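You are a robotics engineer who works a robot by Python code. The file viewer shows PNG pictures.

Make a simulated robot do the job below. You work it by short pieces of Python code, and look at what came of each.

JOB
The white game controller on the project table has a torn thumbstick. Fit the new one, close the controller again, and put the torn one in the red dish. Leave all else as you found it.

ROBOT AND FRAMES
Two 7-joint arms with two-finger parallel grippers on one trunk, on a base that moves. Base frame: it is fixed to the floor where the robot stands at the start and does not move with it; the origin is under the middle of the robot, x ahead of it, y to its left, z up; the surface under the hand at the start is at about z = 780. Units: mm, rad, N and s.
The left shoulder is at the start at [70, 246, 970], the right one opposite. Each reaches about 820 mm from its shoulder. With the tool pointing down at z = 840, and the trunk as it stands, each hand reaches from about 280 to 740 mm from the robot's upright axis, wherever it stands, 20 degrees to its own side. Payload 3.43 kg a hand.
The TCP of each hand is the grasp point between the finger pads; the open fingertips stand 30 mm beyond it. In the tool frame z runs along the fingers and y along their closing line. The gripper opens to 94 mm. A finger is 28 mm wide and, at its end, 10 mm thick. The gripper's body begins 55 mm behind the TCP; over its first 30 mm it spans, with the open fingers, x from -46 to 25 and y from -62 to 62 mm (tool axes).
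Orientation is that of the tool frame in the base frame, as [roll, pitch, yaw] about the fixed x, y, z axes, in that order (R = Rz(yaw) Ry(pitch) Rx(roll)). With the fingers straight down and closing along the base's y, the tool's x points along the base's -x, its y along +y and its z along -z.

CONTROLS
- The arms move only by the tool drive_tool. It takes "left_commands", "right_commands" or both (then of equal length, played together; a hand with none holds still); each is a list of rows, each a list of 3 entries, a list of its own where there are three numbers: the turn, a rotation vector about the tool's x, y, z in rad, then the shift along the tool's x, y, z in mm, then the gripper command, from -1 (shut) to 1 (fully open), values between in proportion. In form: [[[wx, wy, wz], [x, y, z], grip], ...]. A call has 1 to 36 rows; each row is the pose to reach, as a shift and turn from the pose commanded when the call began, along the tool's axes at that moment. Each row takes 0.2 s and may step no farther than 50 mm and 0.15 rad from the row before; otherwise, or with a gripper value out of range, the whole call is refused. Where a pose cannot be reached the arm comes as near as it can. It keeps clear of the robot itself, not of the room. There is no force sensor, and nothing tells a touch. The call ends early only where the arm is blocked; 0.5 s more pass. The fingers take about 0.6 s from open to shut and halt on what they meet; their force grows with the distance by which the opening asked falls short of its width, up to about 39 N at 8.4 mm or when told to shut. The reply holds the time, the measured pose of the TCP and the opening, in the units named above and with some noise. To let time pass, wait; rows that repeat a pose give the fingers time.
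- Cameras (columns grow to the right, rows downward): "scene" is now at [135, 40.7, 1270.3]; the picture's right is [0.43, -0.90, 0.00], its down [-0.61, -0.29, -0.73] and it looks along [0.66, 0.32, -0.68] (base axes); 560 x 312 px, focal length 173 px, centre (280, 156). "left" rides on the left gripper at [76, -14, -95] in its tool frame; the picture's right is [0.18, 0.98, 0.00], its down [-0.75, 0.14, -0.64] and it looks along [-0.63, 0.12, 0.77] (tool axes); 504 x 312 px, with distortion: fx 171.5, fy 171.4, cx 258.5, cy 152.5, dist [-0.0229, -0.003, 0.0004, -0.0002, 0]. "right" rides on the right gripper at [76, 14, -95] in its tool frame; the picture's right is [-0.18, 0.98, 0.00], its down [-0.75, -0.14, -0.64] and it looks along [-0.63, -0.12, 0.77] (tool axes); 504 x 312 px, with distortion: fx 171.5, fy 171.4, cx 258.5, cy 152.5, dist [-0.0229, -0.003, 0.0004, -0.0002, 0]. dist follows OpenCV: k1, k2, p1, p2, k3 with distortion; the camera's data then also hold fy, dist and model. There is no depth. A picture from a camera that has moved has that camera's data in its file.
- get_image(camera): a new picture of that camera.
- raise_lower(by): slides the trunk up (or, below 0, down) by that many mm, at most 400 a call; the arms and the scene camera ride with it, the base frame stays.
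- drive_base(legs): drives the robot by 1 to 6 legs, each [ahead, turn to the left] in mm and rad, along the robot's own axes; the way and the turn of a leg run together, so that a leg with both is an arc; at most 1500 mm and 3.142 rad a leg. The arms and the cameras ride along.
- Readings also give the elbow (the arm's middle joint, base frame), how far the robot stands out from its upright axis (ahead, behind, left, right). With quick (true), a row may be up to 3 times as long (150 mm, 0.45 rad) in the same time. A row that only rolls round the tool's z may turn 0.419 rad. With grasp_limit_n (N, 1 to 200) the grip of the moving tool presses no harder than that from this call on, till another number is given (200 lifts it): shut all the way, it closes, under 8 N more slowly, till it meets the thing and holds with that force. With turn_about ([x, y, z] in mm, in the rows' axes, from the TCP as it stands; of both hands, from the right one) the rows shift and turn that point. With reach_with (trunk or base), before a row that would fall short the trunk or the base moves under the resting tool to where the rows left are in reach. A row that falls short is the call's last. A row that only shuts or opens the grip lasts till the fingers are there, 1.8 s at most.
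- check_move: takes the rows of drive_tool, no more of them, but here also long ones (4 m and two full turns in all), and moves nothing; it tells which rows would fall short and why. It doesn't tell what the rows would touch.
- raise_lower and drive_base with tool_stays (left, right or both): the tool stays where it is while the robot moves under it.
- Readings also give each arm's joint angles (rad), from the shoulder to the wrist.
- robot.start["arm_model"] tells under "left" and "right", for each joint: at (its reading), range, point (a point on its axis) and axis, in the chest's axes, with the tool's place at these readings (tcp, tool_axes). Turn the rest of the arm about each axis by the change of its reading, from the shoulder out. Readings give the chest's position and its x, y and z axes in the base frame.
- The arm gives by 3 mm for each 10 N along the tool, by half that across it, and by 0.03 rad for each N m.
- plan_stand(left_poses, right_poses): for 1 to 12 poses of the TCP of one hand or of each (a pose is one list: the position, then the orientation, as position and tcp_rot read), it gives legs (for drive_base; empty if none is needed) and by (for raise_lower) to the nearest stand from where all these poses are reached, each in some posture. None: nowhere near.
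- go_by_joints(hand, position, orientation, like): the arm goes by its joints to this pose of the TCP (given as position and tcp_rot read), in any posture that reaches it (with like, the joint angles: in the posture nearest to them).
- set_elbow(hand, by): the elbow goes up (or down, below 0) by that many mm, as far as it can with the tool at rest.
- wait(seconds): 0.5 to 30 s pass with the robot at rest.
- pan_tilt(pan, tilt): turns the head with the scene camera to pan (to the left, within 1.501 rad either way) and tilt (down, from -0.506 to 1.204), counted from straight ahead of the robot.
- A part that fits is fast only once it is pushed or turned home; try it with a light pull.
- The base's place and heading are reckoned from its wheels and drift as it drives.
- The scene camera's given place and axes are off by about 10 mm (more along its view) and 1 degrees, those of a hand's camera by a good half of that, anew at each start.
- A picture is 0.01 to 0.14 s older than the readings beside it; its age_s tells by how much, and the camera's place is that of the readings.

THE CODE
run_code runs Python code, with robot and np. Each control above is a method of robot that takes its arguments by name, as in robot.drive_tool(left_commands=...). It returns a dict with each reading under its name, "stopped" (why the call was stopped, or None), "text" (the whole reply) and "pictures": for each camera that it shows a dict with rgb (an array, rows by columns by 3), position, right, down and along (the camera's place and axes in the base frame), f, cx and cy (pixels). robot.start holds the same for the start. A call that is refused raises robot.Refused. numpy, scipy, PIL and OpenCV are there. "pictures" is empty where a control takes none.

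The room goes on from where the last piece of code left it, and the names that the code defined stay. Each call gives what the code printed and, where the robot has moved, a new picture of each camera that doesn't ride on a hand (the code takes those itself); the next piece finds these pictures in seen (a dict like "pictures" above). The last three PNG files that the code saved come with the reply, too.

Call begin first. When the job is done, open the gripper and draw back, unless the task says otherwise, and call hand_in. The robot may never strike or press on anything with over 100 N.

Request:
begin()

```text
The code runs in /workdir/runs/start0.
time: 0.0
left_position: [357.8, 442.3, 1020.2]
left_tcp_rot: [-3.141, 0.0, 3.141]
left_grip_width: 94.0
left_joint angles: [2.958, -0.278, -0.838, 1.868, 0.819, -1.635, -0.403]
left_elbow: [141.1, 185.5, 1246.6]
right_position: [530.6, -36.8, 1007.5]
right_tcp_rot: [3.14, 0.001, 3.139]
right_grip_width: 94.1
right_joint angles: [2.356, 0.157, 1.033, 1.182, 1.787, 1.937, -2.957]
right_elbow: [288.9, -264.8, 1162.2]
trunk travel left (down, up): [-550.0, 290.0]
robot x, y, heading: [-4.1, 1.4, -0.001]
stands out: [583.0, 272.0, 504.0, 345.0]
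chest position: [0.1, 1.3, 974.2]
chest axes: [[1.0, 0.0, -0.0001], [0.0, 1.0, -0.0001], [0.0001, 0.0001, 1.0]]
head pan, tilt: [0.447, 0.749]
at 0 s; pictures: scene
```

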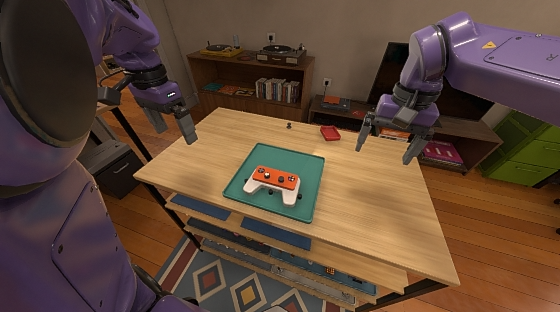

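```python
from PIL import Image
import cv2, json
def save(p,name,s=3):
    im=Image.fromarray(np.asarray(p['rgb']).astype(np.uint8))
    im=im.resize((im.width*s,im.height*s),Image.LANCZOS); im.save(name)
print({k:(v if k not in('pictures',) else None) for k,v in robot.start.items()})
for c in ['scene','left','right']:
    r=robot.get_image(camera=c)
    p=r['pictures'][c]
    print(c,{k:v for k,v in p.items() if k!='rgb'})
    save(p,c+'.png')
```

```text
{'stopped': None, 'text': 'time: 0.0\nleft_position: [357.8, 442.3, 1020.2]\nleft_tcp_rot: [-3.141, 0.0, 3.141]\nleft_grip_width: 94.0\nleft_joint angles: [2.958, -0.278, -0.838, 1.868, 0.819, -1.635, -0.403]\nleft_elbow: [141.1, 185.5, 1246.6]\nright_position: [530.6, -36.8, 1007.5]\nright_tcp_rot: [3.14, 0.001, 3.139]\nright_grip_width: 94.1\nright_joint angles: [2.356, 0.157, 1.033, 1.182, 1.787, 1.937, -2.957]\nright_elbow: [288.9, -264.8, 1162.2]\ntrunk travel left (down, up): [-550.0, 290.0]\nrobot x, y, heading: [-4.1, 1.4, -0.001]\nstands out: [583.0, 272.0, 504.0, 345.0]\nchest position: [0.1, 1.3, 974.2]\nchest axes: [[1.0, 0.0, -0.0001], [0.0, 1.0, -0.0001], [0.0001, 0.0001, 1.0]]\nhead pan, tilt: [0.447, 0.749]', 'time': 0.0, 'left_position': [357.8, 442.3, 1020.2], 'left_tcp_rot': [-3.141, 0.0, 3.141], 'left_grip_width': 94.0, 'left_joint angles': [2.958, -0.278, -0.838, 1.868, 0.819, -1.635, -0.403], 'left_elbow': [141.1, 185.5, 1246.6], 'right_position': [530.6, -36.8, 1007.5], 'right_tcp_rot': [3.14, 0.001, 3.139], 'right_grip_width': 94.1, 'right_joint angles': [2.356, 0.157, 1.033, 1.182, 1.787, 1.937, -2.957], 'right_elbow': [288.9, -264.8, 1162.2], 'trunk travel left (down, up)': [-550.0, 290.0], 'robot x, y, heading': [-4.1, 1.4, -0.001], 'stands out': [583.0, 272.0, 504.0, 345.0], 'chest position':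 [0.1, 1.3, 974.2], 'chest axes': [[1.0, 0.0, -0.0001], [0.0, 1.0, -0.0001], [0.0001, 0.0001, 1.0]], 'head pan, tilt': [0.447, 0.749], 'pictures': None, 'arm_model': {'left': {'at': [2.95781, -0.27803, -0.83723, 1.8675, 0.81908, -1.63537, -0.40352], 'range': [[-1.15192, 2.96706], [-0.40143, 2.56563], [-2.56563, 2.56563], [0.03491, 2.51327], [-2.86234, 2.86234], [-2.86234, 2.86234], [-3.00197, 3.00197]], 'point': [[69.9, 177.0, -3.9], [69.9, 246.2, -3.9], [85.1, 222.3, 78.2], [141.4, 187.9, 272.1], [218.1, 268.0, 278.1], [357.6, 441.6, 232.2], [357.7, 441.6, 177.2]], 'axis': [[0.0, -1.0, -0.0001], [-0.9832, 0.0, 0.1826], [-0.1756, 0.2746, -0.9454], [-0.6967, 0.6438, 0.3164], [-0.6137, -0.7633, 0.2016], [0.3399, -0.7964, 0.5002], [-0.0002, -0.0001, 1.0]], 'slides': [False, False, False, False, False, False, False], 'tcp': [357.7, 441.6, 42.2], 'tool_axes': [[-1.0, 0.0, -0.0002], [0.0, 1.0, 0.0001], [0.0002, 0.0001, -1.0]]}, 'right': {'at': [2.35707, 0.15743, 1.03411, 1.18246, 1.78687, 1.93644, -2.95624], 'range': [[-1.15192, 2.96706], [-0.40143, 2.56563], [-2.56563, 2.56563], [0.03491, 2.51327], [-2.86234, 2.86234], [-2.86234, 2.86234], [-3.00197, 3.00197]], 'point': [[69.9, -177.2, -3.9], [69.9, -246.4, -3.9], [130.5, -260.0, 56.8], [285.4, -266.6, 190.6], [373.0, -202.7, 214.7], [529.3, -37.5, 219.0], [529.3, -37.5, 164.0]], 'axis': [[0.0, -1.0, -0.0001], [0.7078, 0.0001, -0.7064], [0.6977, -0.1568, 0.699], [-0.5516, 0.505, 0.6639], [0.6872, 0.7262, 0.0187], [-0.1584, 0.8516, -0.4997], [0.0005, 0.0006, -1.0]], 'slides': [False, False, False, False, False, False, False], 'tcp': [529.4, -37.4, 29.0], 'tool_axes': [[-1.0, 0.0012, -0.0005], [0.0012, 1.0, 0.0006], [0.0005, 0.0006, -1.0]]}}}
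scene {'position': array([ 135. ,   40.7, 1270.3]), 'right': array([ 0.4318, -0.902 ,  0.    ]), 'down': array([-0.6139, -0.2939, -0.7326]), 'along': array([ 0.6608,  0.3163, -0.6806]), 'f': 173.1, 'cx': 280.0, 'cy': 156.0, 'age_s': 0.092}
left {'position': array([ 281.7,  426.9, 1115.6]), 'right': array([-0.1851,  0.9827, -0.0013]), 'down': array([0.7534, 0.1427, 0.6418]), 'along': array([ 0.631 ,  0.1178, -0.7669]), 'f': 171.5, 'cx': 258.5, 'cy': 152.5, 'fy': 171.4, 'dist': array([-0.0229, -0.003 ,  0.0004, -0.0002,  0.    ]), 'model': 'radial', 'age_s': 0.089}
right {'position': array([ 454.7,  -22. , 1101.2]), 'right': array([0.1853, 0.9827, 0.0018]), 'down': array([ 0.7532, -0.1432,  0.642 ]), 'along': array([ 0.6312, -0.1177, -0.7667]), 'f': 171.5, 'cx': 258.5, 'cy': 152.5, 'fy': 171.4, 'dist': array([-0.0229, -0.003 ,  0.0004, -0.0002,  0.    ]), 'model': 'radial', 'age_s': 0.07}
at 0 s; pictures: scene.png, left.png, right.png
```

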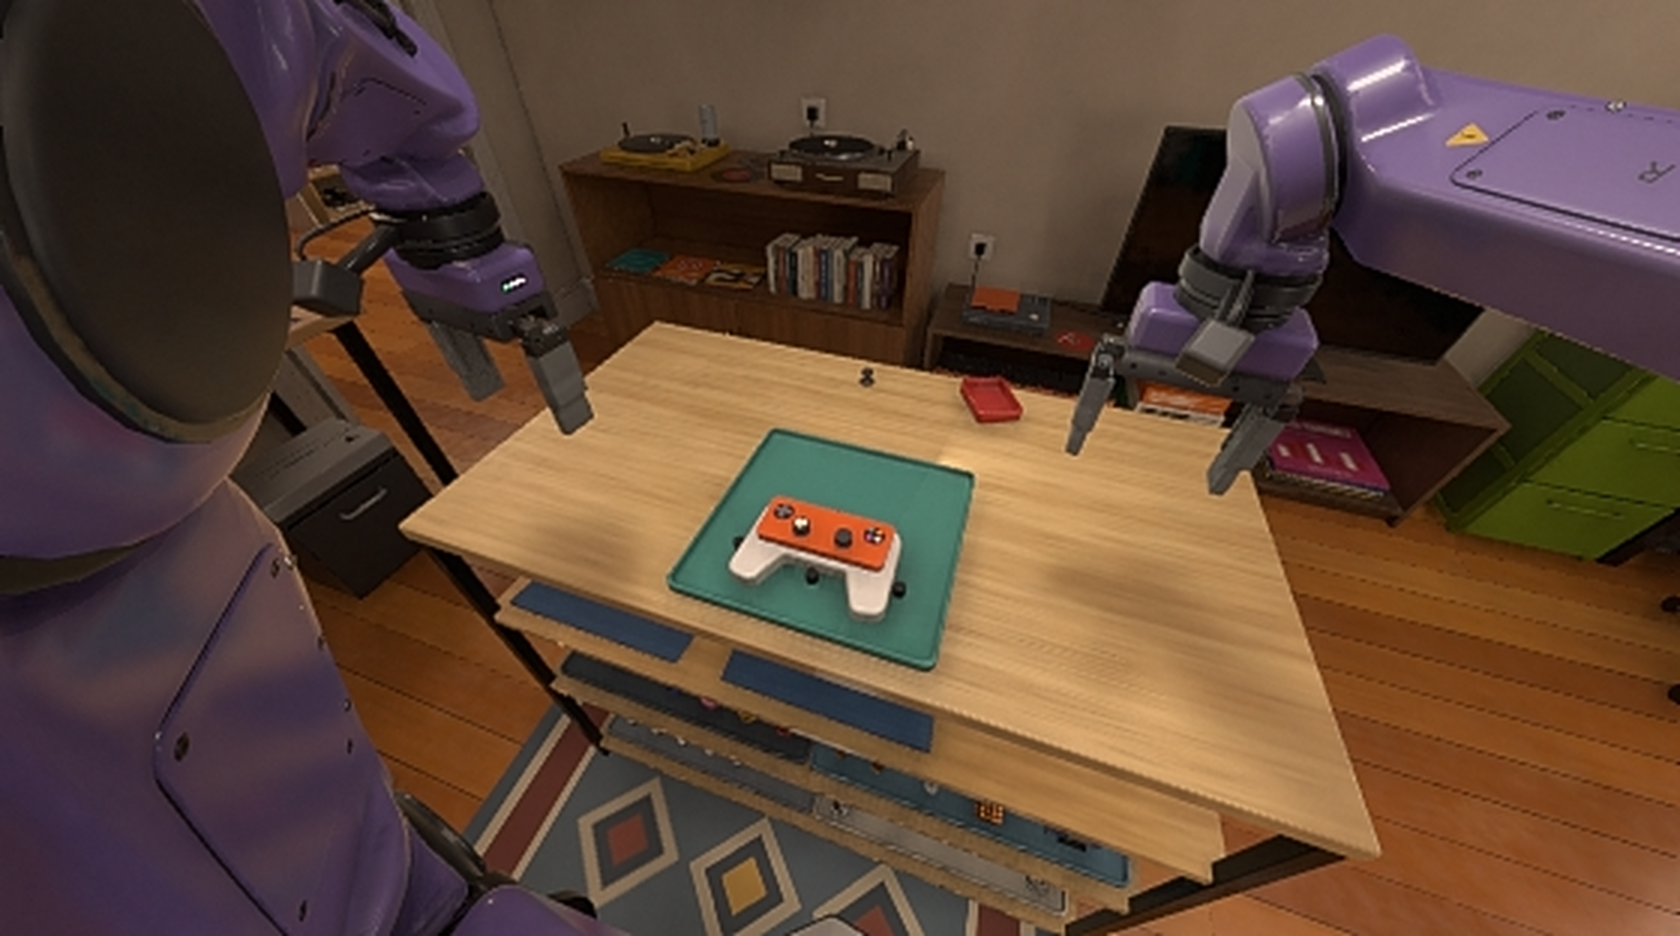

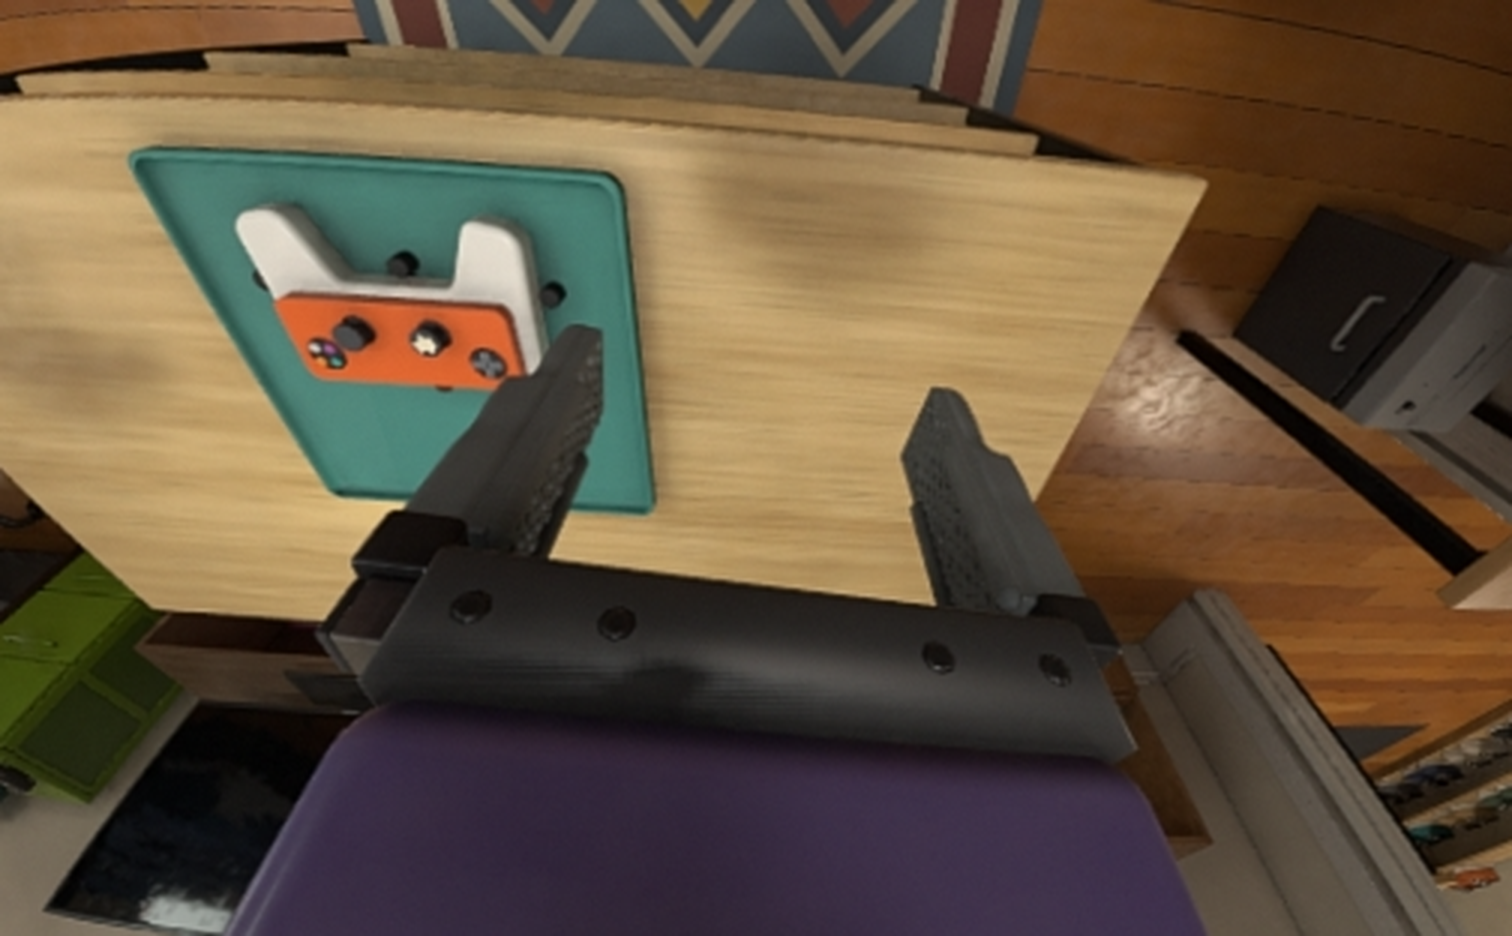

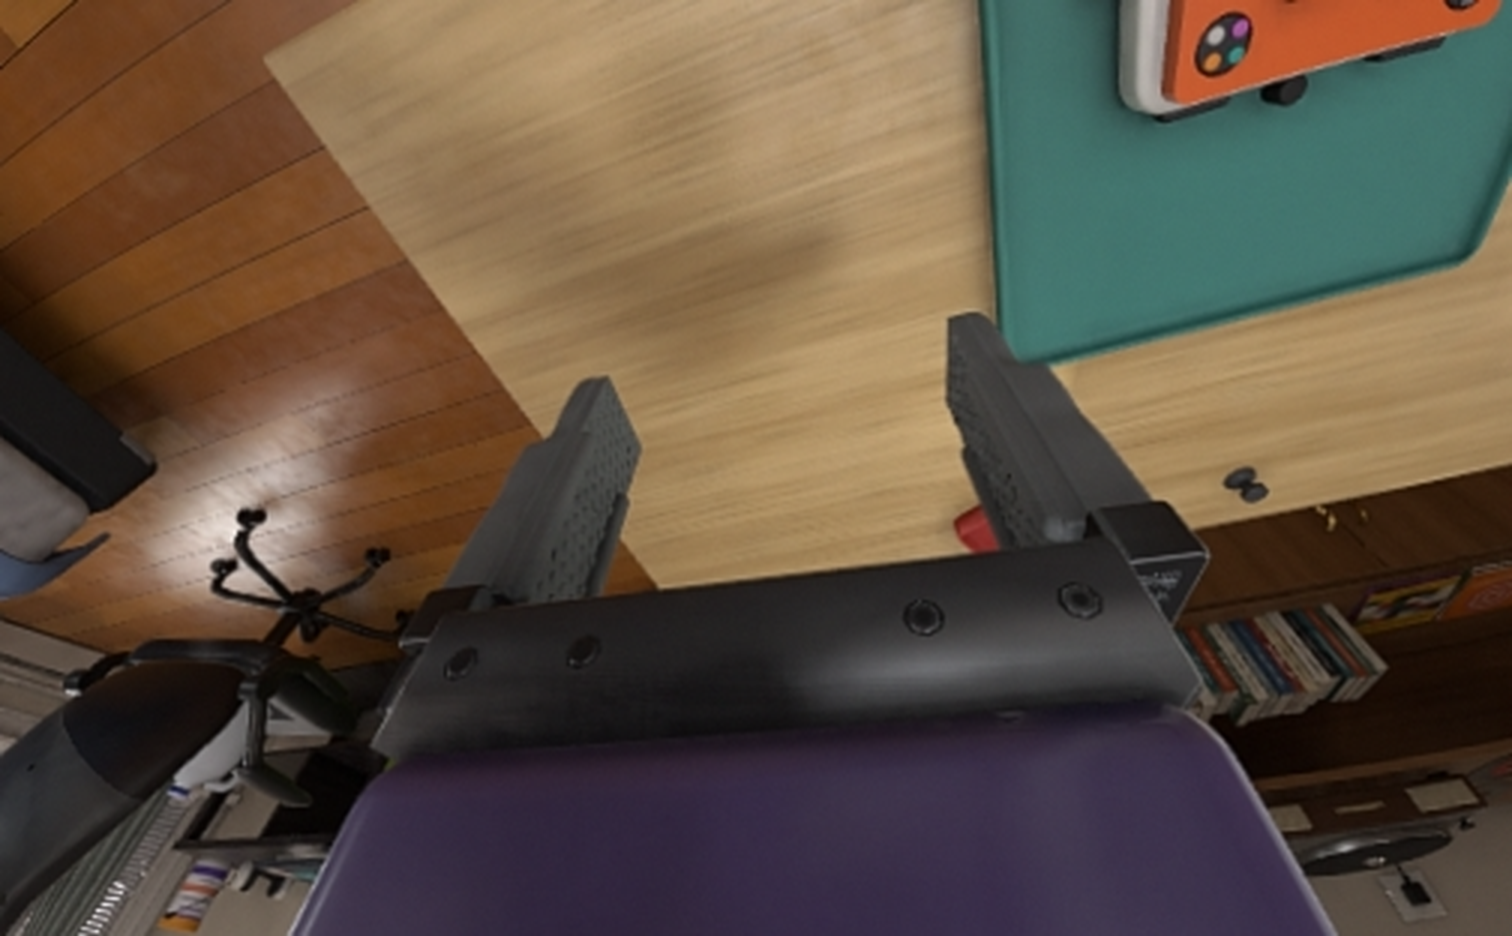

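```python
from scipy.spatial.transform import Rotation as Rot
def ray(p,u,v):
    if 'dist' in p:
        K=np.array([[p['f'],0,p['cx']],[0,p.get('fy',p['f']),p['cy']],[0,0,1]])
        xy=cv2.undistortPoints(np.array([[[u,v]]],float),K,np.array(p['dist'],float))[0,0]
    else: xy=np.array([(u-p['cx'])/p['f'],(v-p['cy'])/p['f']])
    d=xy[0]*np.array(p['right'])+xy[1]*np.array(p['down'])+np.array(p['along'])
    return np.array(p['position'],float),d/np.linalg.norm(d)
def onz(p,u,v,z):
    o,d=ray(p,u,v); return o+d*(z-o[2])/d[2]
def proj(p,X):
    X=np.atleast_2d(np.array(X,float))-np.array(p['position'])
    c=np.stack([X@np.array(p['right']),X@np.array(p['down']),X@np.array(p['along'])],1)
    x=c[:,0]/c[:,2];y=c[:,1]/c[:,2]
    if 'dist' in p:
        k1,k2,p1,p2,k3=p['dist'];r2=x*x+y*y;f=1+k1*r2+k2*r2**2+k3*r2**3
        x,y=x*f+2*p1*x*y+p2*(r2+2*x*x),y*f+p1*(r2+2*y*y)+2*p2*x*y
    return np.stack([p['f']*x+p['cx'],p.get('fy',p['f'])*y+p['cy']],1)
def tri(obs):
    A=np.zeros((3,3));b=np.zeros(3);R=[]
    for p,u,v in obs:
        o,d=ray(p,u,v);M=np.eye(3)-np.outer(d,d);A+=M;b+=M@o;R.append((o,M))
    X=np.linalg.solve(A,b)
    return X,[round(float(np.linalg.norm(M@(X-o))),1) for o,M in R]
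P={}
for c in ['scene','left','right']:
    P[c+'0']=robot.get_image(camera=c)['pictures'][c]
s,l,r=P['scene0'],P['left0'],P['right0']
f=lambda a:(a+0.5)/3-0.5
print('torn',tri([(s,f(801),f(523)),(l,f(427),f(341))]))
print('good',tri([(s,f(843),f(537)),(l,f(350),f(334))]))
print('new',tri([(s,f(867),f(372)),(r,f(1240),f(479))]))
print('traycorner FR',tri([(s,f(973),f(474)),(r,f(1018),f(364)),(l,f(335),f(496))]))
print('traycorner FL',tri([(s,f(775),f(429)),(r,f(1472),f(262)),(l,f(654),f(513))]))
print('traycorner NL',tri([(s,f(668),f(583)),(l,f(620),f(175))]))
print('traycorner NR',tri([(s,f(935),f(668)),(l,f(130),f(152))]))
print('dish',onz(s,f(991),f(400),790))
for u,v in [(400,527),(655,322),(1380,855),(1235,430)]: print(onz(s,f(u),f(v),780))
```

```text
torn (array([460.42138697, 245.40032816, 834.43970411]), [0.6, 0.6])
good (array([466.22335841, 196.36867202, 830.05458251]), [1.0, 1.0])
new (array([818.30941238, 318.60502355, 791.73913432]), [10.9, 10.9])
traycorner FR (array([655.10600384, 102.67944611, 799.66109316]), [5.0, 3.8, 2.2])
traycorner FL (array([627.63048665, 381.58172305, 798.11745689]), [1.8, 1.2, 2.1])
traycorner NL (array([354.72588816, 352.6813989 , 794.73517921]), [3.5, 3.5])
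traycorner NR (array([392.82966581,  60.98060936, 782.23361497]), [1.9, 1.9])
dish [849.03292142 118.77203784 790.        ]
[280.04116304 715.59513636 780.        ]
[839.45875361 789.34769528 780.        ]
[ 396.193817   -294.81539195  780.        ]
[ 945.80434913 -230.46822573  780.        ]
at 0 s; pictures: none, as the robot has not moved
```

```python
ST={}
def upd(r):
    for h in ('left','right'):
        if h+'_position' in r:
            ST[h]=dict(p=np.array(r[h+'_position'],float),R=Rot.from_euler('xyz',r[h+'_tcp_rot']),w=r[h+'_grip_width'],q=r.get(h+'_joint angles'))
    ST['last']=r
    return r
upd(robot.start)
GR={'left':1.0,'right':1.0}
CMD={h:(ST[h]['p'].copy(),ST[h]['R']) for h in ('left','right')}
def gw(w): return float(np.clip(w/47.0-1,-1,1))
def down(yaw=0.0,pitch=0.0,roll=0.0):
    # tool down, yaw about base z from the default (camera toward the robot); pitch>0: fingers lean forward (+x at yaw 0)
    return Rot.from_euler('z',yaw)*Rot.from_euler('y',-pitch)*Rot.from_euler('x',roll)*Rot.from_matrix(np.diag([-1.,1,-1]))
def rows_for(h,wps,step=30,astep=0.12,grip=None):
    p0,R0=CMD[h];rows=[];pc,Rc=p0,R0
    g=GR[h] if grip is None else grip
    for p,R in wps:
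        p=np.array(p,float); R=Rc if R is None else R
        dr=(Rc.inv()*R).as_rotvec()
        n=max(1,int(np.ceil(max(np.linalg.norm(p-pc)/step,np.linalg.norm(dr)/astep))))
        for i in range(1,n+1):
            pi=pc+(p-pc)*i/n;Ri=Rc*Rot.from_rotvec(dr*i/n)
            rows.append([(R0.inv()*Ri).as_rotvec().tolist(),R0.inv().apply(pi-p0).tolist(),g])
        pc,Rc=p,R
    return rows,(pc,Rc)
def report(h):
    s=ST[h];e=s['p']-CMD[h][0];a=(s['R']*CMD[h][1].inv()).as_rotvec()
    print(h,'at',s['p'],'err',e.round(1),'aerr',a.round(3),'w',s['w'],'t',ST['last'].get('time'))
def path(h,wps,step=30,astep=0.12,grip=None,quiet=False,**kw):
    rows,end=rows_for(h,wps,step,astep,grip)
    assert len(rows)<=36,len(rows)
    r=upd(robot.drive_tool(**{h+'_commands':rows},**kw))
    if grip is not None: GR[h]=grip
    CMD[h]=end
    if r['stopped'] or np.linalg.norm(ST[h]['p']-end[0])>8:
        print('STOPPED/short',r['stopped'],r['text'])
        report(h)
        CMD[h]=(ST[h]['p'].copy(),ST[h]['R'])
    elif not quiet: report(h)
    return r
def move(h,p,R=None,**kw): return path(h,[(p,R)],**kw)
def rel(h,d,**kw): return move(h,CMD[h][0]+np.array(d,float),**kw)
def grip(h,g,n=1,**kw):
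    r=upd(robot.drive_tool(**{h+'_commands':[[[0,0,0],[0,0,0],g]]*n},**kw));GR[h]=g;report(h);return r
def check(h,wps):
    rows,end=rows_for(h,wps,step=100,astep=0.4)
    r=robot.check_move(**{h+'_commands':rows});print(r['text'])
def snap(c,name=None,s=3,crop=None,fn=None):
    r=upd(robot.get_image(camera=c));p=r['pictures'][c]
    if name: P[name]=p
    show(p,fn or (name or c)+'.png',s,crop)
    return p
def show(p,fn,s=3,crop=None,pts=None):
    a=np.asarray(p['rgb']).astype(np.uint8)
    x0,y0,x1,y1=crop or (0,0,a.shape[1],a.shape[0])
    im=cv2.resize(a[y0:y1,x0:x1],None,fx=s,fy=s,interpolation=cv2.INTER_CUBIC)
    im=np.ascontiguousarray(im)
    st=20 if s<7 else 10
    for x in range((x0//st+1)*st,x1,st):
        X=int((x-x0+.5)*s);cv2.line(im,(X,0),(X,8),(255,255,0),1);cv2.putText(im,str(x),(X-12,20),0,0.38,(255,255,0),1)
    for y in range((y0//st+1)*st,y1,st):
        Y=int((y-y0+.5)*s);cv2.line(im,(0,Y),(8,Y),(255,255,0),1);cv2.putText(im,str(y),(10,Y+4),0,0.38,(255,255,0),1)
    if pts is not None:
        for u,v in pts: cv2.circle(im,(int((u-x0+.5)*s),int((v-y0+.5)*s)),2,(0,255,255),-1)
    Image.fromarray(im).save(fn)
move('left',[440,235,920],down(0))
snap('left','L1')
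```

```text
STOPPED/short None time: 1.8
left_position: [373.1, 407.2, 1003.5]
left_tcp_rot: [-3.141, 0.0, 3.141]
left_grip_width: 94.0
left_joint angles: [2.957, -0.339, -0.757, 1.923, 0.855, -1.592, -0.365]
left_elbow: [142.2, 169.2, 1244.2]
left hand out of reach, approached as far as the arm can: row 2 (row 2: the arm would meet the robot's body; short by 14.0 mm and 0.0 rad)
right_position: [530.0, -37.1, 1009.8]
right_tcp_rot: [3.14, 0.001, 3.139]
right_grip_width: 94.1
right_joint angles: [2.36, 0.154, 1.033, 1.173, 1.787, 1.946, -2.965]
right_elbow: [288.8, -263.6, 1165.7]
left joints allow a turn about the tool's z of: [2.618, 0.0]
trunk travel left (down, up): [-550.0, 290.0]
robot x, y, heading: [-4.1, 1.4, -0.001]
stands out: [584.0, 272.0, 470.0, 344.0]
chest position: [0.2, 1.3, 974.2]
chest axes: [[1.0, 0.0, -0.0002], [0.0, 1.0, -0.0001], [0.0002, 0.0001, 1.0]]
head pan, tilt: [0.447, 0.749]
left at [ 373.1  407.2 1003.5] err [-66.9 172.2  83.5] aerr [-0.001  0.    -0.001] w 94.0 t 1.8
at 2 s; pictures: scene, L1.png
```

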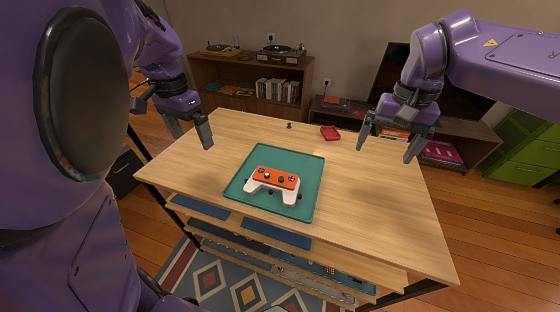

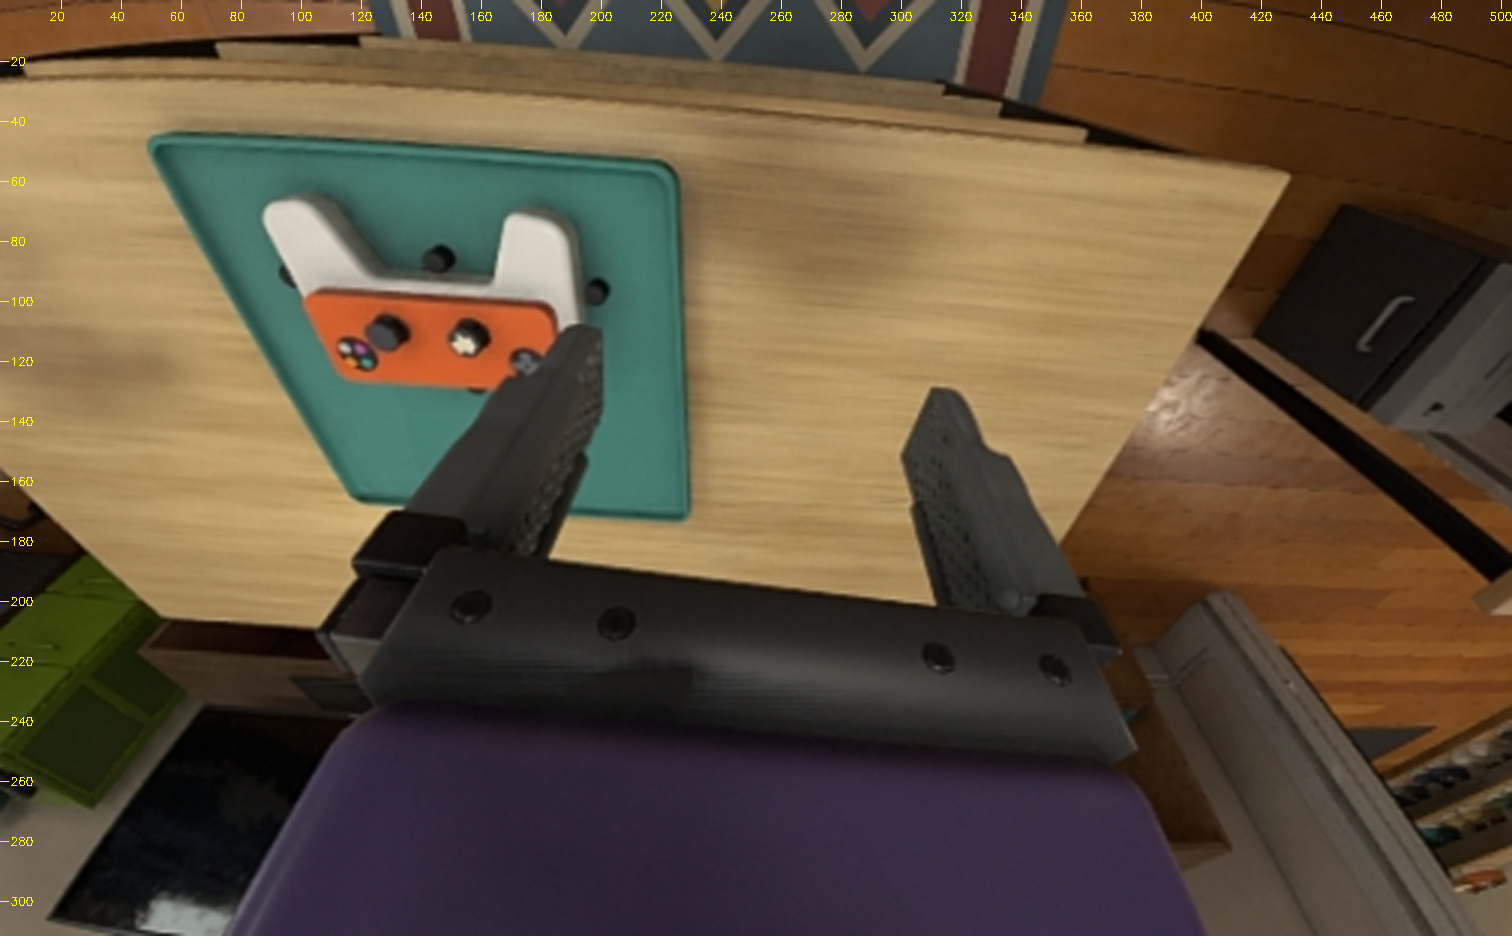

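```python
from scipy.optimize import least_squares
AM=robot.start['arm_model']
def fk(h,q,full=False):
    m=AM[h];R=np.eye(3);t=np.zeros(3);pts=[]
    for i in range(7):
        a=np.array(m['axis'][i]);a=a/np.linalg.norm(a);pt=np.array(m['point'][i])
        pts.append(R@pt+t)
        Ri=Rot.from_rotvec(a*(q[i]-m['at'][i])).as_matrix()
        t=t+R@(pt-Ri@pt);R=R@Ri
    ch=np.array(ST.get('chest',[0,1.3,974.2]))
    p=R@np.array(m['tcp'])+t+ch
    Rt=Rot.from_matrix(R@np.array(m['tool_axes']).T)
    if full: return p,Rt,np.array(pts)+ch
    return p,Rt
print(fk('left',ST['left']['q'])[0],ST['left']['p'])
def iks(h,p,R,n=30,seed=0):
    rg=np.array(AM[h]['range']);rs=np.random.RandomState(seed);out=[]
    for k in range(n):
        q0=rg[:,0]+(rg[:,1]-rg[:,0])*rs.uniform(.1,.9,7)
        def res(q):
            pp,RR=fk(h,q);return np.r_[(pp-p)/100,(RR*R.inv()).as_rotvec()]
        s=least_squares(res,q0,bounds=(rg[:,0],rg[:,1]),max_nfev=40)
        if s.cost<1e-6:
            mar=np.min(np.minimum(s.x-rg[:,0],rg[:,1]-s.x));out.append((mar,s.x,fk(h,s.x,True)[2][3]))
    out.sort(key=lambda a:-a[0]);return out
for m,q,e in iks('left',np.array([460,235,900.]),down(0),n=24): print(round(m,2),q.round(2),e.round())
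check('left',[([440,235,920],down(0))])
```

```text
[372.41892368 409.53632524 999.8250511 ] [ 373.1  407.2 1003.5]
0.59 [ 1.98  1.02  1.44  1.92 -0.57 -2.11  1.63] [ 234.  478. 1037.]
0.59 [ 1.76  1.02  1.7   1.92 -0.56 -2.27  1.75] [ 244.  478. 1008.]
0.48 [ 1.62  1.    1.86  1.92 -0.53 -2.38  1.84] [250. 476. 988.]
0.42 [ 2.55  0.84  0.76  1.92 -0.5  -1.68  1.28] [ 204.  449. 1132.]
0.4 [ 2.57  0.83  0.74  1.92 -0.49 -1.66  1.26] [ 203.  447. 1135.]
0.23 [ 2.73  0.65  0.5   1.92 -0.38 -1.47  1.07] [ 189.  411. 1179.]
0.23 [ 1.4   0.95  2.12  1.92 -0.43 -2.63  2.05] [260. 467. 954.]
0.09 [-0.52  2.36 -2.48  1.92 -0.46 -1.6   1.21] [ 199.  438. 1148.]
0.02 [ 1.3   0.9   2.24  1.92 -0.31 -2.84  2.23] [265. 460. 935.]
0.01 [ 1.29  0.9   2.25  1.92 -0.3  -2.85  2.24] [266. 460. 934.]
0.01 [1.39 0.94 2.13 1.92 0.5  2.65 2.99] [261. 467. 951.]
0.01 [ 1.86  1.02  1.58  1.92  1.03  2.19 -2.99] [ 240.  478. 1021.]
left hand would fall short: row 1, 2, 3 (row 1: the arm would meet the robot's body; short by 67.0 mm and 0.0 rad; another posture of the arm reaches the last pose; with reach_with the robot looks for a place from which the rows are in reach)
at 2 s; pictures: scene
```

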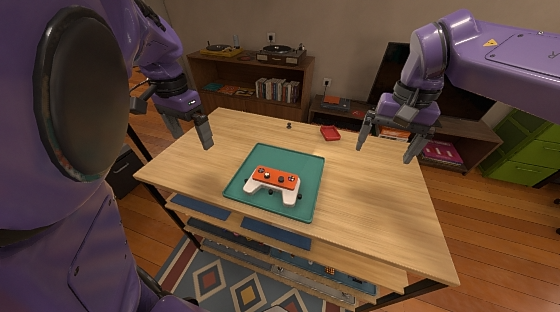

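```python
def gbj(h,p,R,like=None):
    kw=dict(hand=h,position=[float(x) for x in p],orientation=R.as_euler('xyz').tolist())
    if like is not None: kw['like']=[float(x) for x in like]
    r=upd(robot.go_by_joints(**kw));CMD[h]=(np.array(p,float),R);print(r['stopped']);report(h);print(ST[h]['q'])
    if np.linalg.norm(ST[h]['p']-CMD[h][0])>8: print(r['text']);CMD[h]=(ST[h]['p'].copy(),ST[h]['R'])
    return r
r=gbj('left',[440,300,990],down(0),like=[2.1,1.0,1.3,1.92,-0.57,-2.0,1.55])
print(r['text'])
```

```text
None
left at [439.6 299.3 991.3] err [-0.4 -0.7  1.3] aerr [-0.001 -0.002 -0.002] w 94.0 t 5.2
[2.426, 1.098, 1.162, 1.84, -0.274, -2.302, 1.562]
time: 5.2
left_position: [439.6, 299.3, 991.3]
left_tcp_rot: [-3.141, 0.002, 3.14]
left_grip_width: 94.0
left_joint angles: [2.426, 1.098, 1.162, 1.84, -0.274, -2.302, 1.562]
left_elbow: [182.4, 489.9, 1079.8]
right_position: [529.9, -37.1, 1009.6]
right_tcp_rot: [3.14, 0.001, 3.139]
right_grip_width: 94.1
right_joint angles: [2.36, 0.154, 1.033, 1.173, 1.787, 1.946, -2.965]
right_elbow: [288.8, -263.6, 1165.7]
trunk travel left (down, up): [-550.0, 290.0]
robot x, y, heading: [-4.1, 1.4, -0.001]
stands out: [584.0, 272.0, 566.0, 344.0]
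chest position: [0.2, 1.3, 973.8]
chest axes: [[1.0, 0.0, -0.0002], [0.0, 1.0, -0.0001], [0.0002, 0.0001, 1.0]]
head pan, tilt: [0.447, 0.749]
at 5 s; pictures: scene
```

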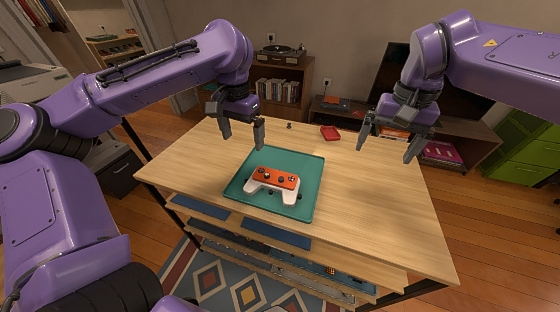

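```python
move('left',[460,230,915],down(0))
snap('left','L2',s=6,crop=(140,40,380,200))
show(P['L2'],'L2full.png')
```

```text
left at [458.7 229.5 913.7] err [-1.3 -0.5 -1.3] aerr [ 0.002 -0.    -0.002] w 94.0 t 6.6
at 7 s; pictures: scene, L2.png, L2full.png
```

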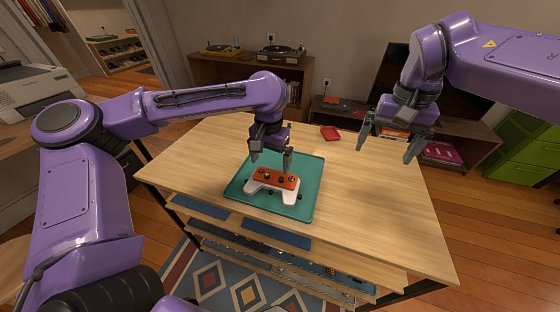

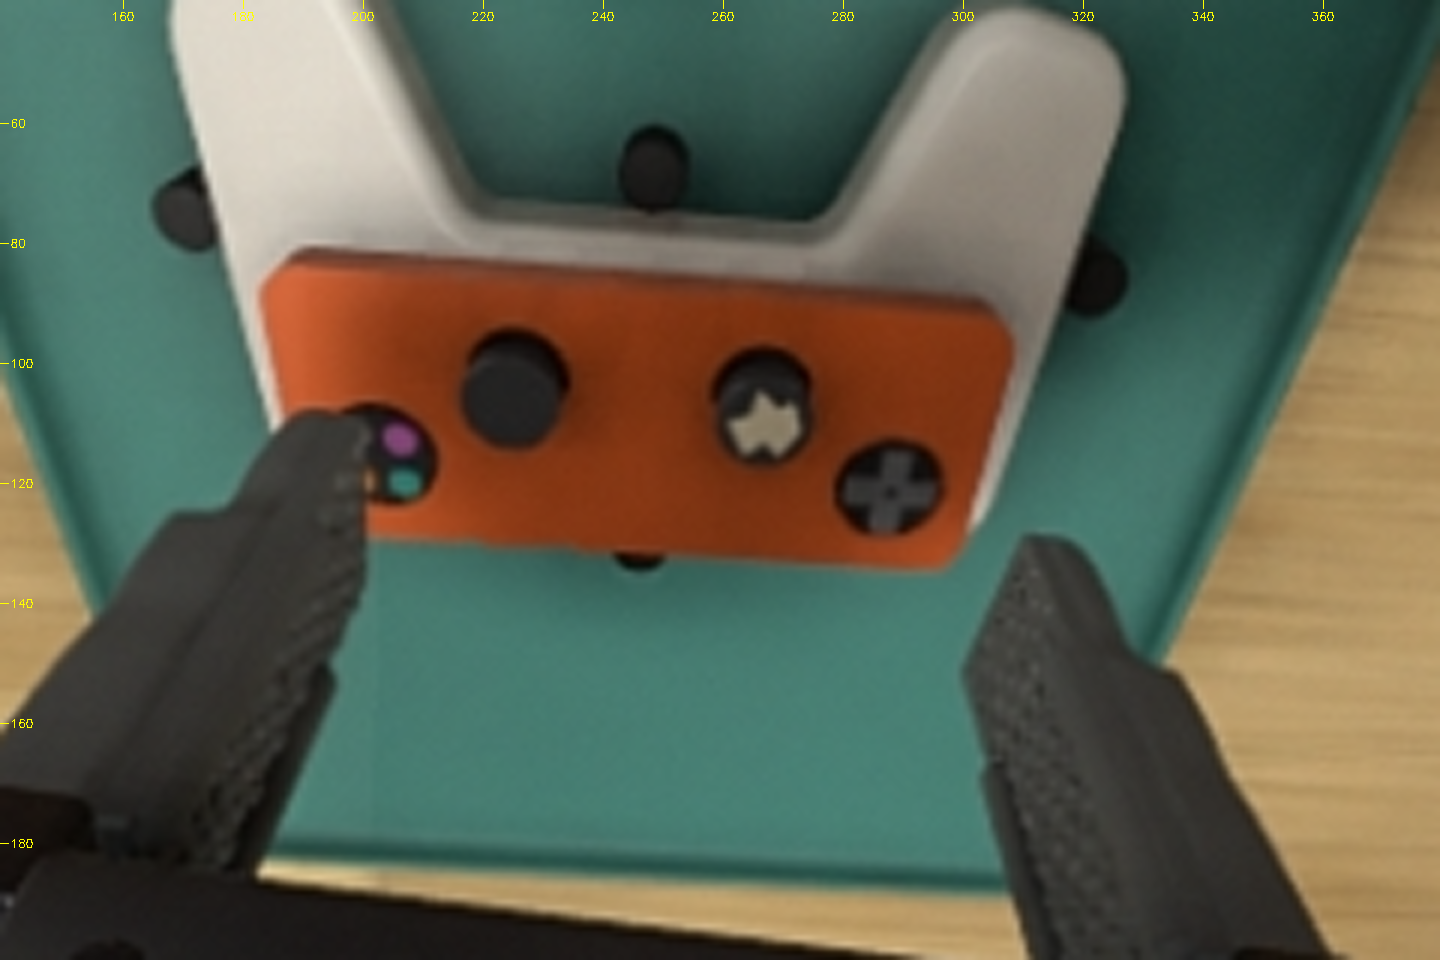

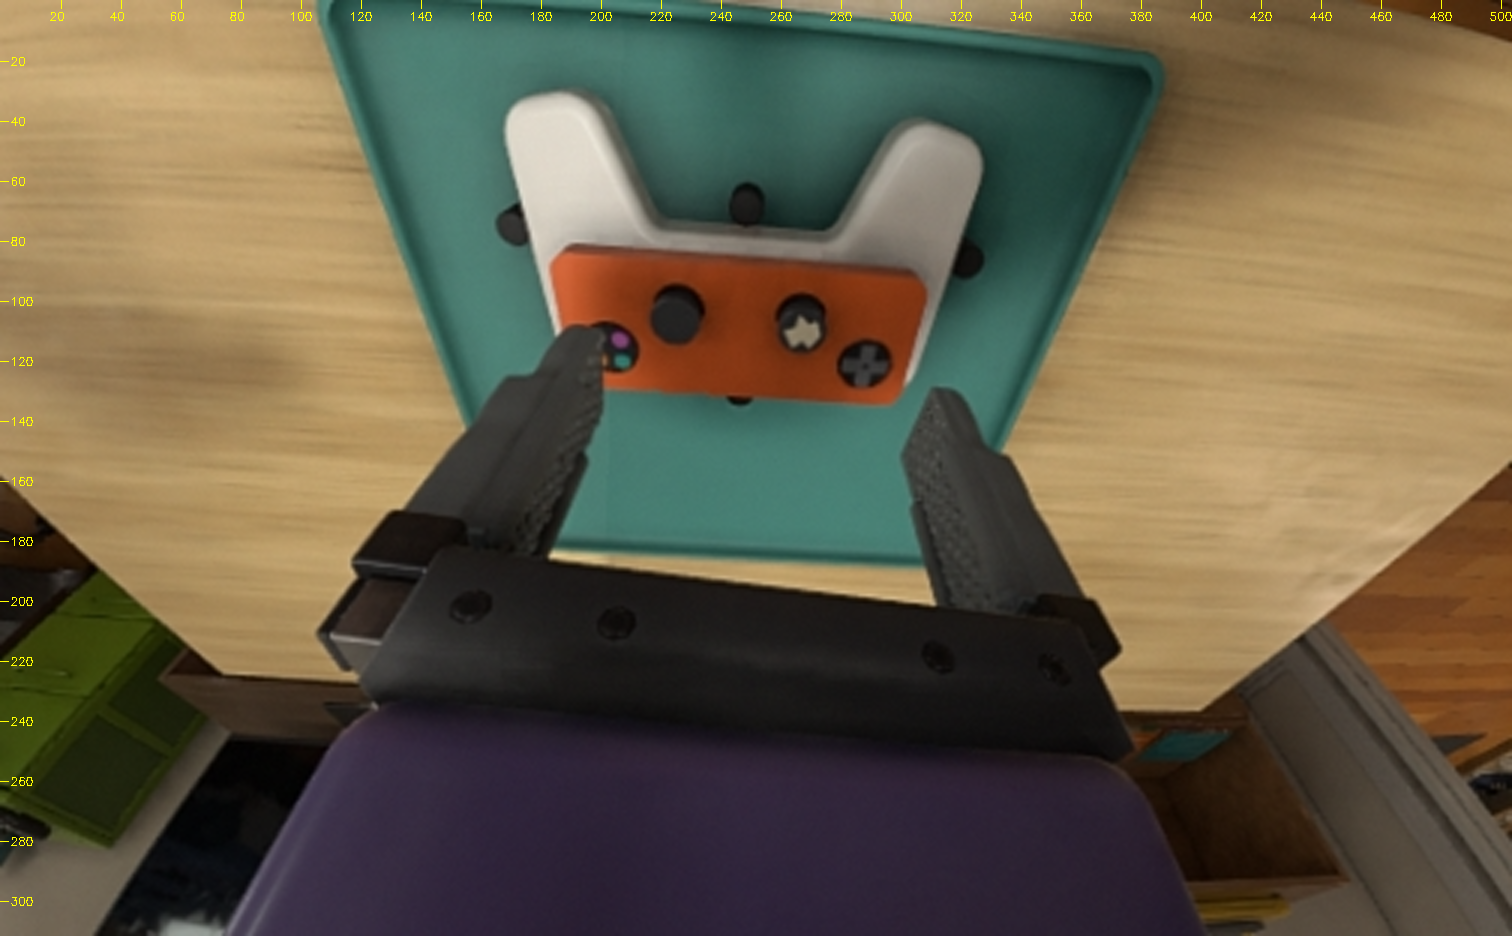

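```python
def cap(c,name):
    r=upd(robot.get_image(camera=c));p=r['pictures'][c];P[name]=p
    if c in('left','right'): p['tp']=ST[c]['p'].copy();p['tR']=ST[c]['R'];p['cmd']=CMD[c];p['hand']=c
    return p
def snap(c,name,s=3,crop=None):
    p=cap(c,name);show(p,name+'.png',s,crop);return p
cap('left','c0')
poses=[([480,225,900],down(0.5)),([480,225,940],down(0.0)),([475,215,900],down(-0.5)),([470,205,900],down(-1.0)),([462,200,900],down(-1.45)),([462,240,930],down(-1.45)),([450,205,900],down(-2.1)),([440,215,900],down(-2.7))]
for i,(p,R) in enumerate(poses):
    move('left',p,R); robot.wait(seconds=0.5); cap('left','c%d'%(i+1)); print(ST['left']['q'])
def sheet(names,fn,s=2,crop=(110,0,400,210),nc=3):
    ims=[cv2.resize(np.asarray(P[n]['rgb']).astype(np.uint8)[crop[1]:crop[3],crop[0]:crop[2]],None,fx=s,fy=s,interpolation=cv2.INTER_CUBIC) for n in names]
    while len(ims)%nc: ims.append(ims[0]*0)
    Image.fromarray(np.vstack([np.hstack(ims[i:i+nc]) for i in range(0,len(ims),nc)])).save(fn)
sheet(['c%d'%i for i in range(9)],'sheet.png')
```

```text
left at [479.1 223.6 900.3] err [-0.9 -1.4  0.3] aerr [-0.     0.003 -0.005] w 94.0 t 8.1
[2.243, 0.892, 1.098, 1.836, -0.564, -1.873, 1.932]
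left at [480.7 225.4 939.9] err [ 0.7  0.4 -0.1] aerr [-0.002 -0.001  0.002] w 94.0 t 10.1
[2.232, 0.892, 1.21, 1.787, -0.468, -2.026, 1.517]
left at [474.9 215.1 900.3] err [-0.1  0.1  0.3] aerr [0.001 0.001 0.001] w 94.0 t 12.0
[2.046, 0.923, 1.339, 1.854, -0.588, -2.012, 1.079]
left at [471.6 205.4 901. ] err [1.6 0.4 1. ] aerr [ 0.001  0.004 -0.004] w 94.0 t 13.9
[1.974, 0.92, 1.433, 1.873, -0.585, -2.066, 0.646]
left at [461.4 199.9 899.6] err [-0.6 -0.1 -0.4] aerr [-0.001  0.002 -0.002] w 94.0 t 15.7
[1.897, 0.929, 1.527, 1.902, -0.585, -2.121, 0.269]
left at [460.5 240.5 929.3] err [-1.5  0.5 -0.7] aerr [-0.002  0.     0.   ] w 94.0 t 17.1
[1.984, 1.012, 1.506, 1.88, -0.482, -2.218, 0.232]
left at [450.7 205.  900.8] err [0.7 0.  0.8] aerr [-0.003  0.001  0.   ] w 94.0 t 19.2
[1.817, 0.967, 1.634, 1.953, -0.564, -2.196, -0.312]
left at [439.  214.8 899.2] err [-1.  -0.2 -0.8] aerr [-0.001  0.001 -0.002] w 94.0 t 21.4
[1.698, 1.007, 1.78, 1.998, -0.525, -2.307, -0.831]
at 22 s; pictures: scene, sheet.png
```

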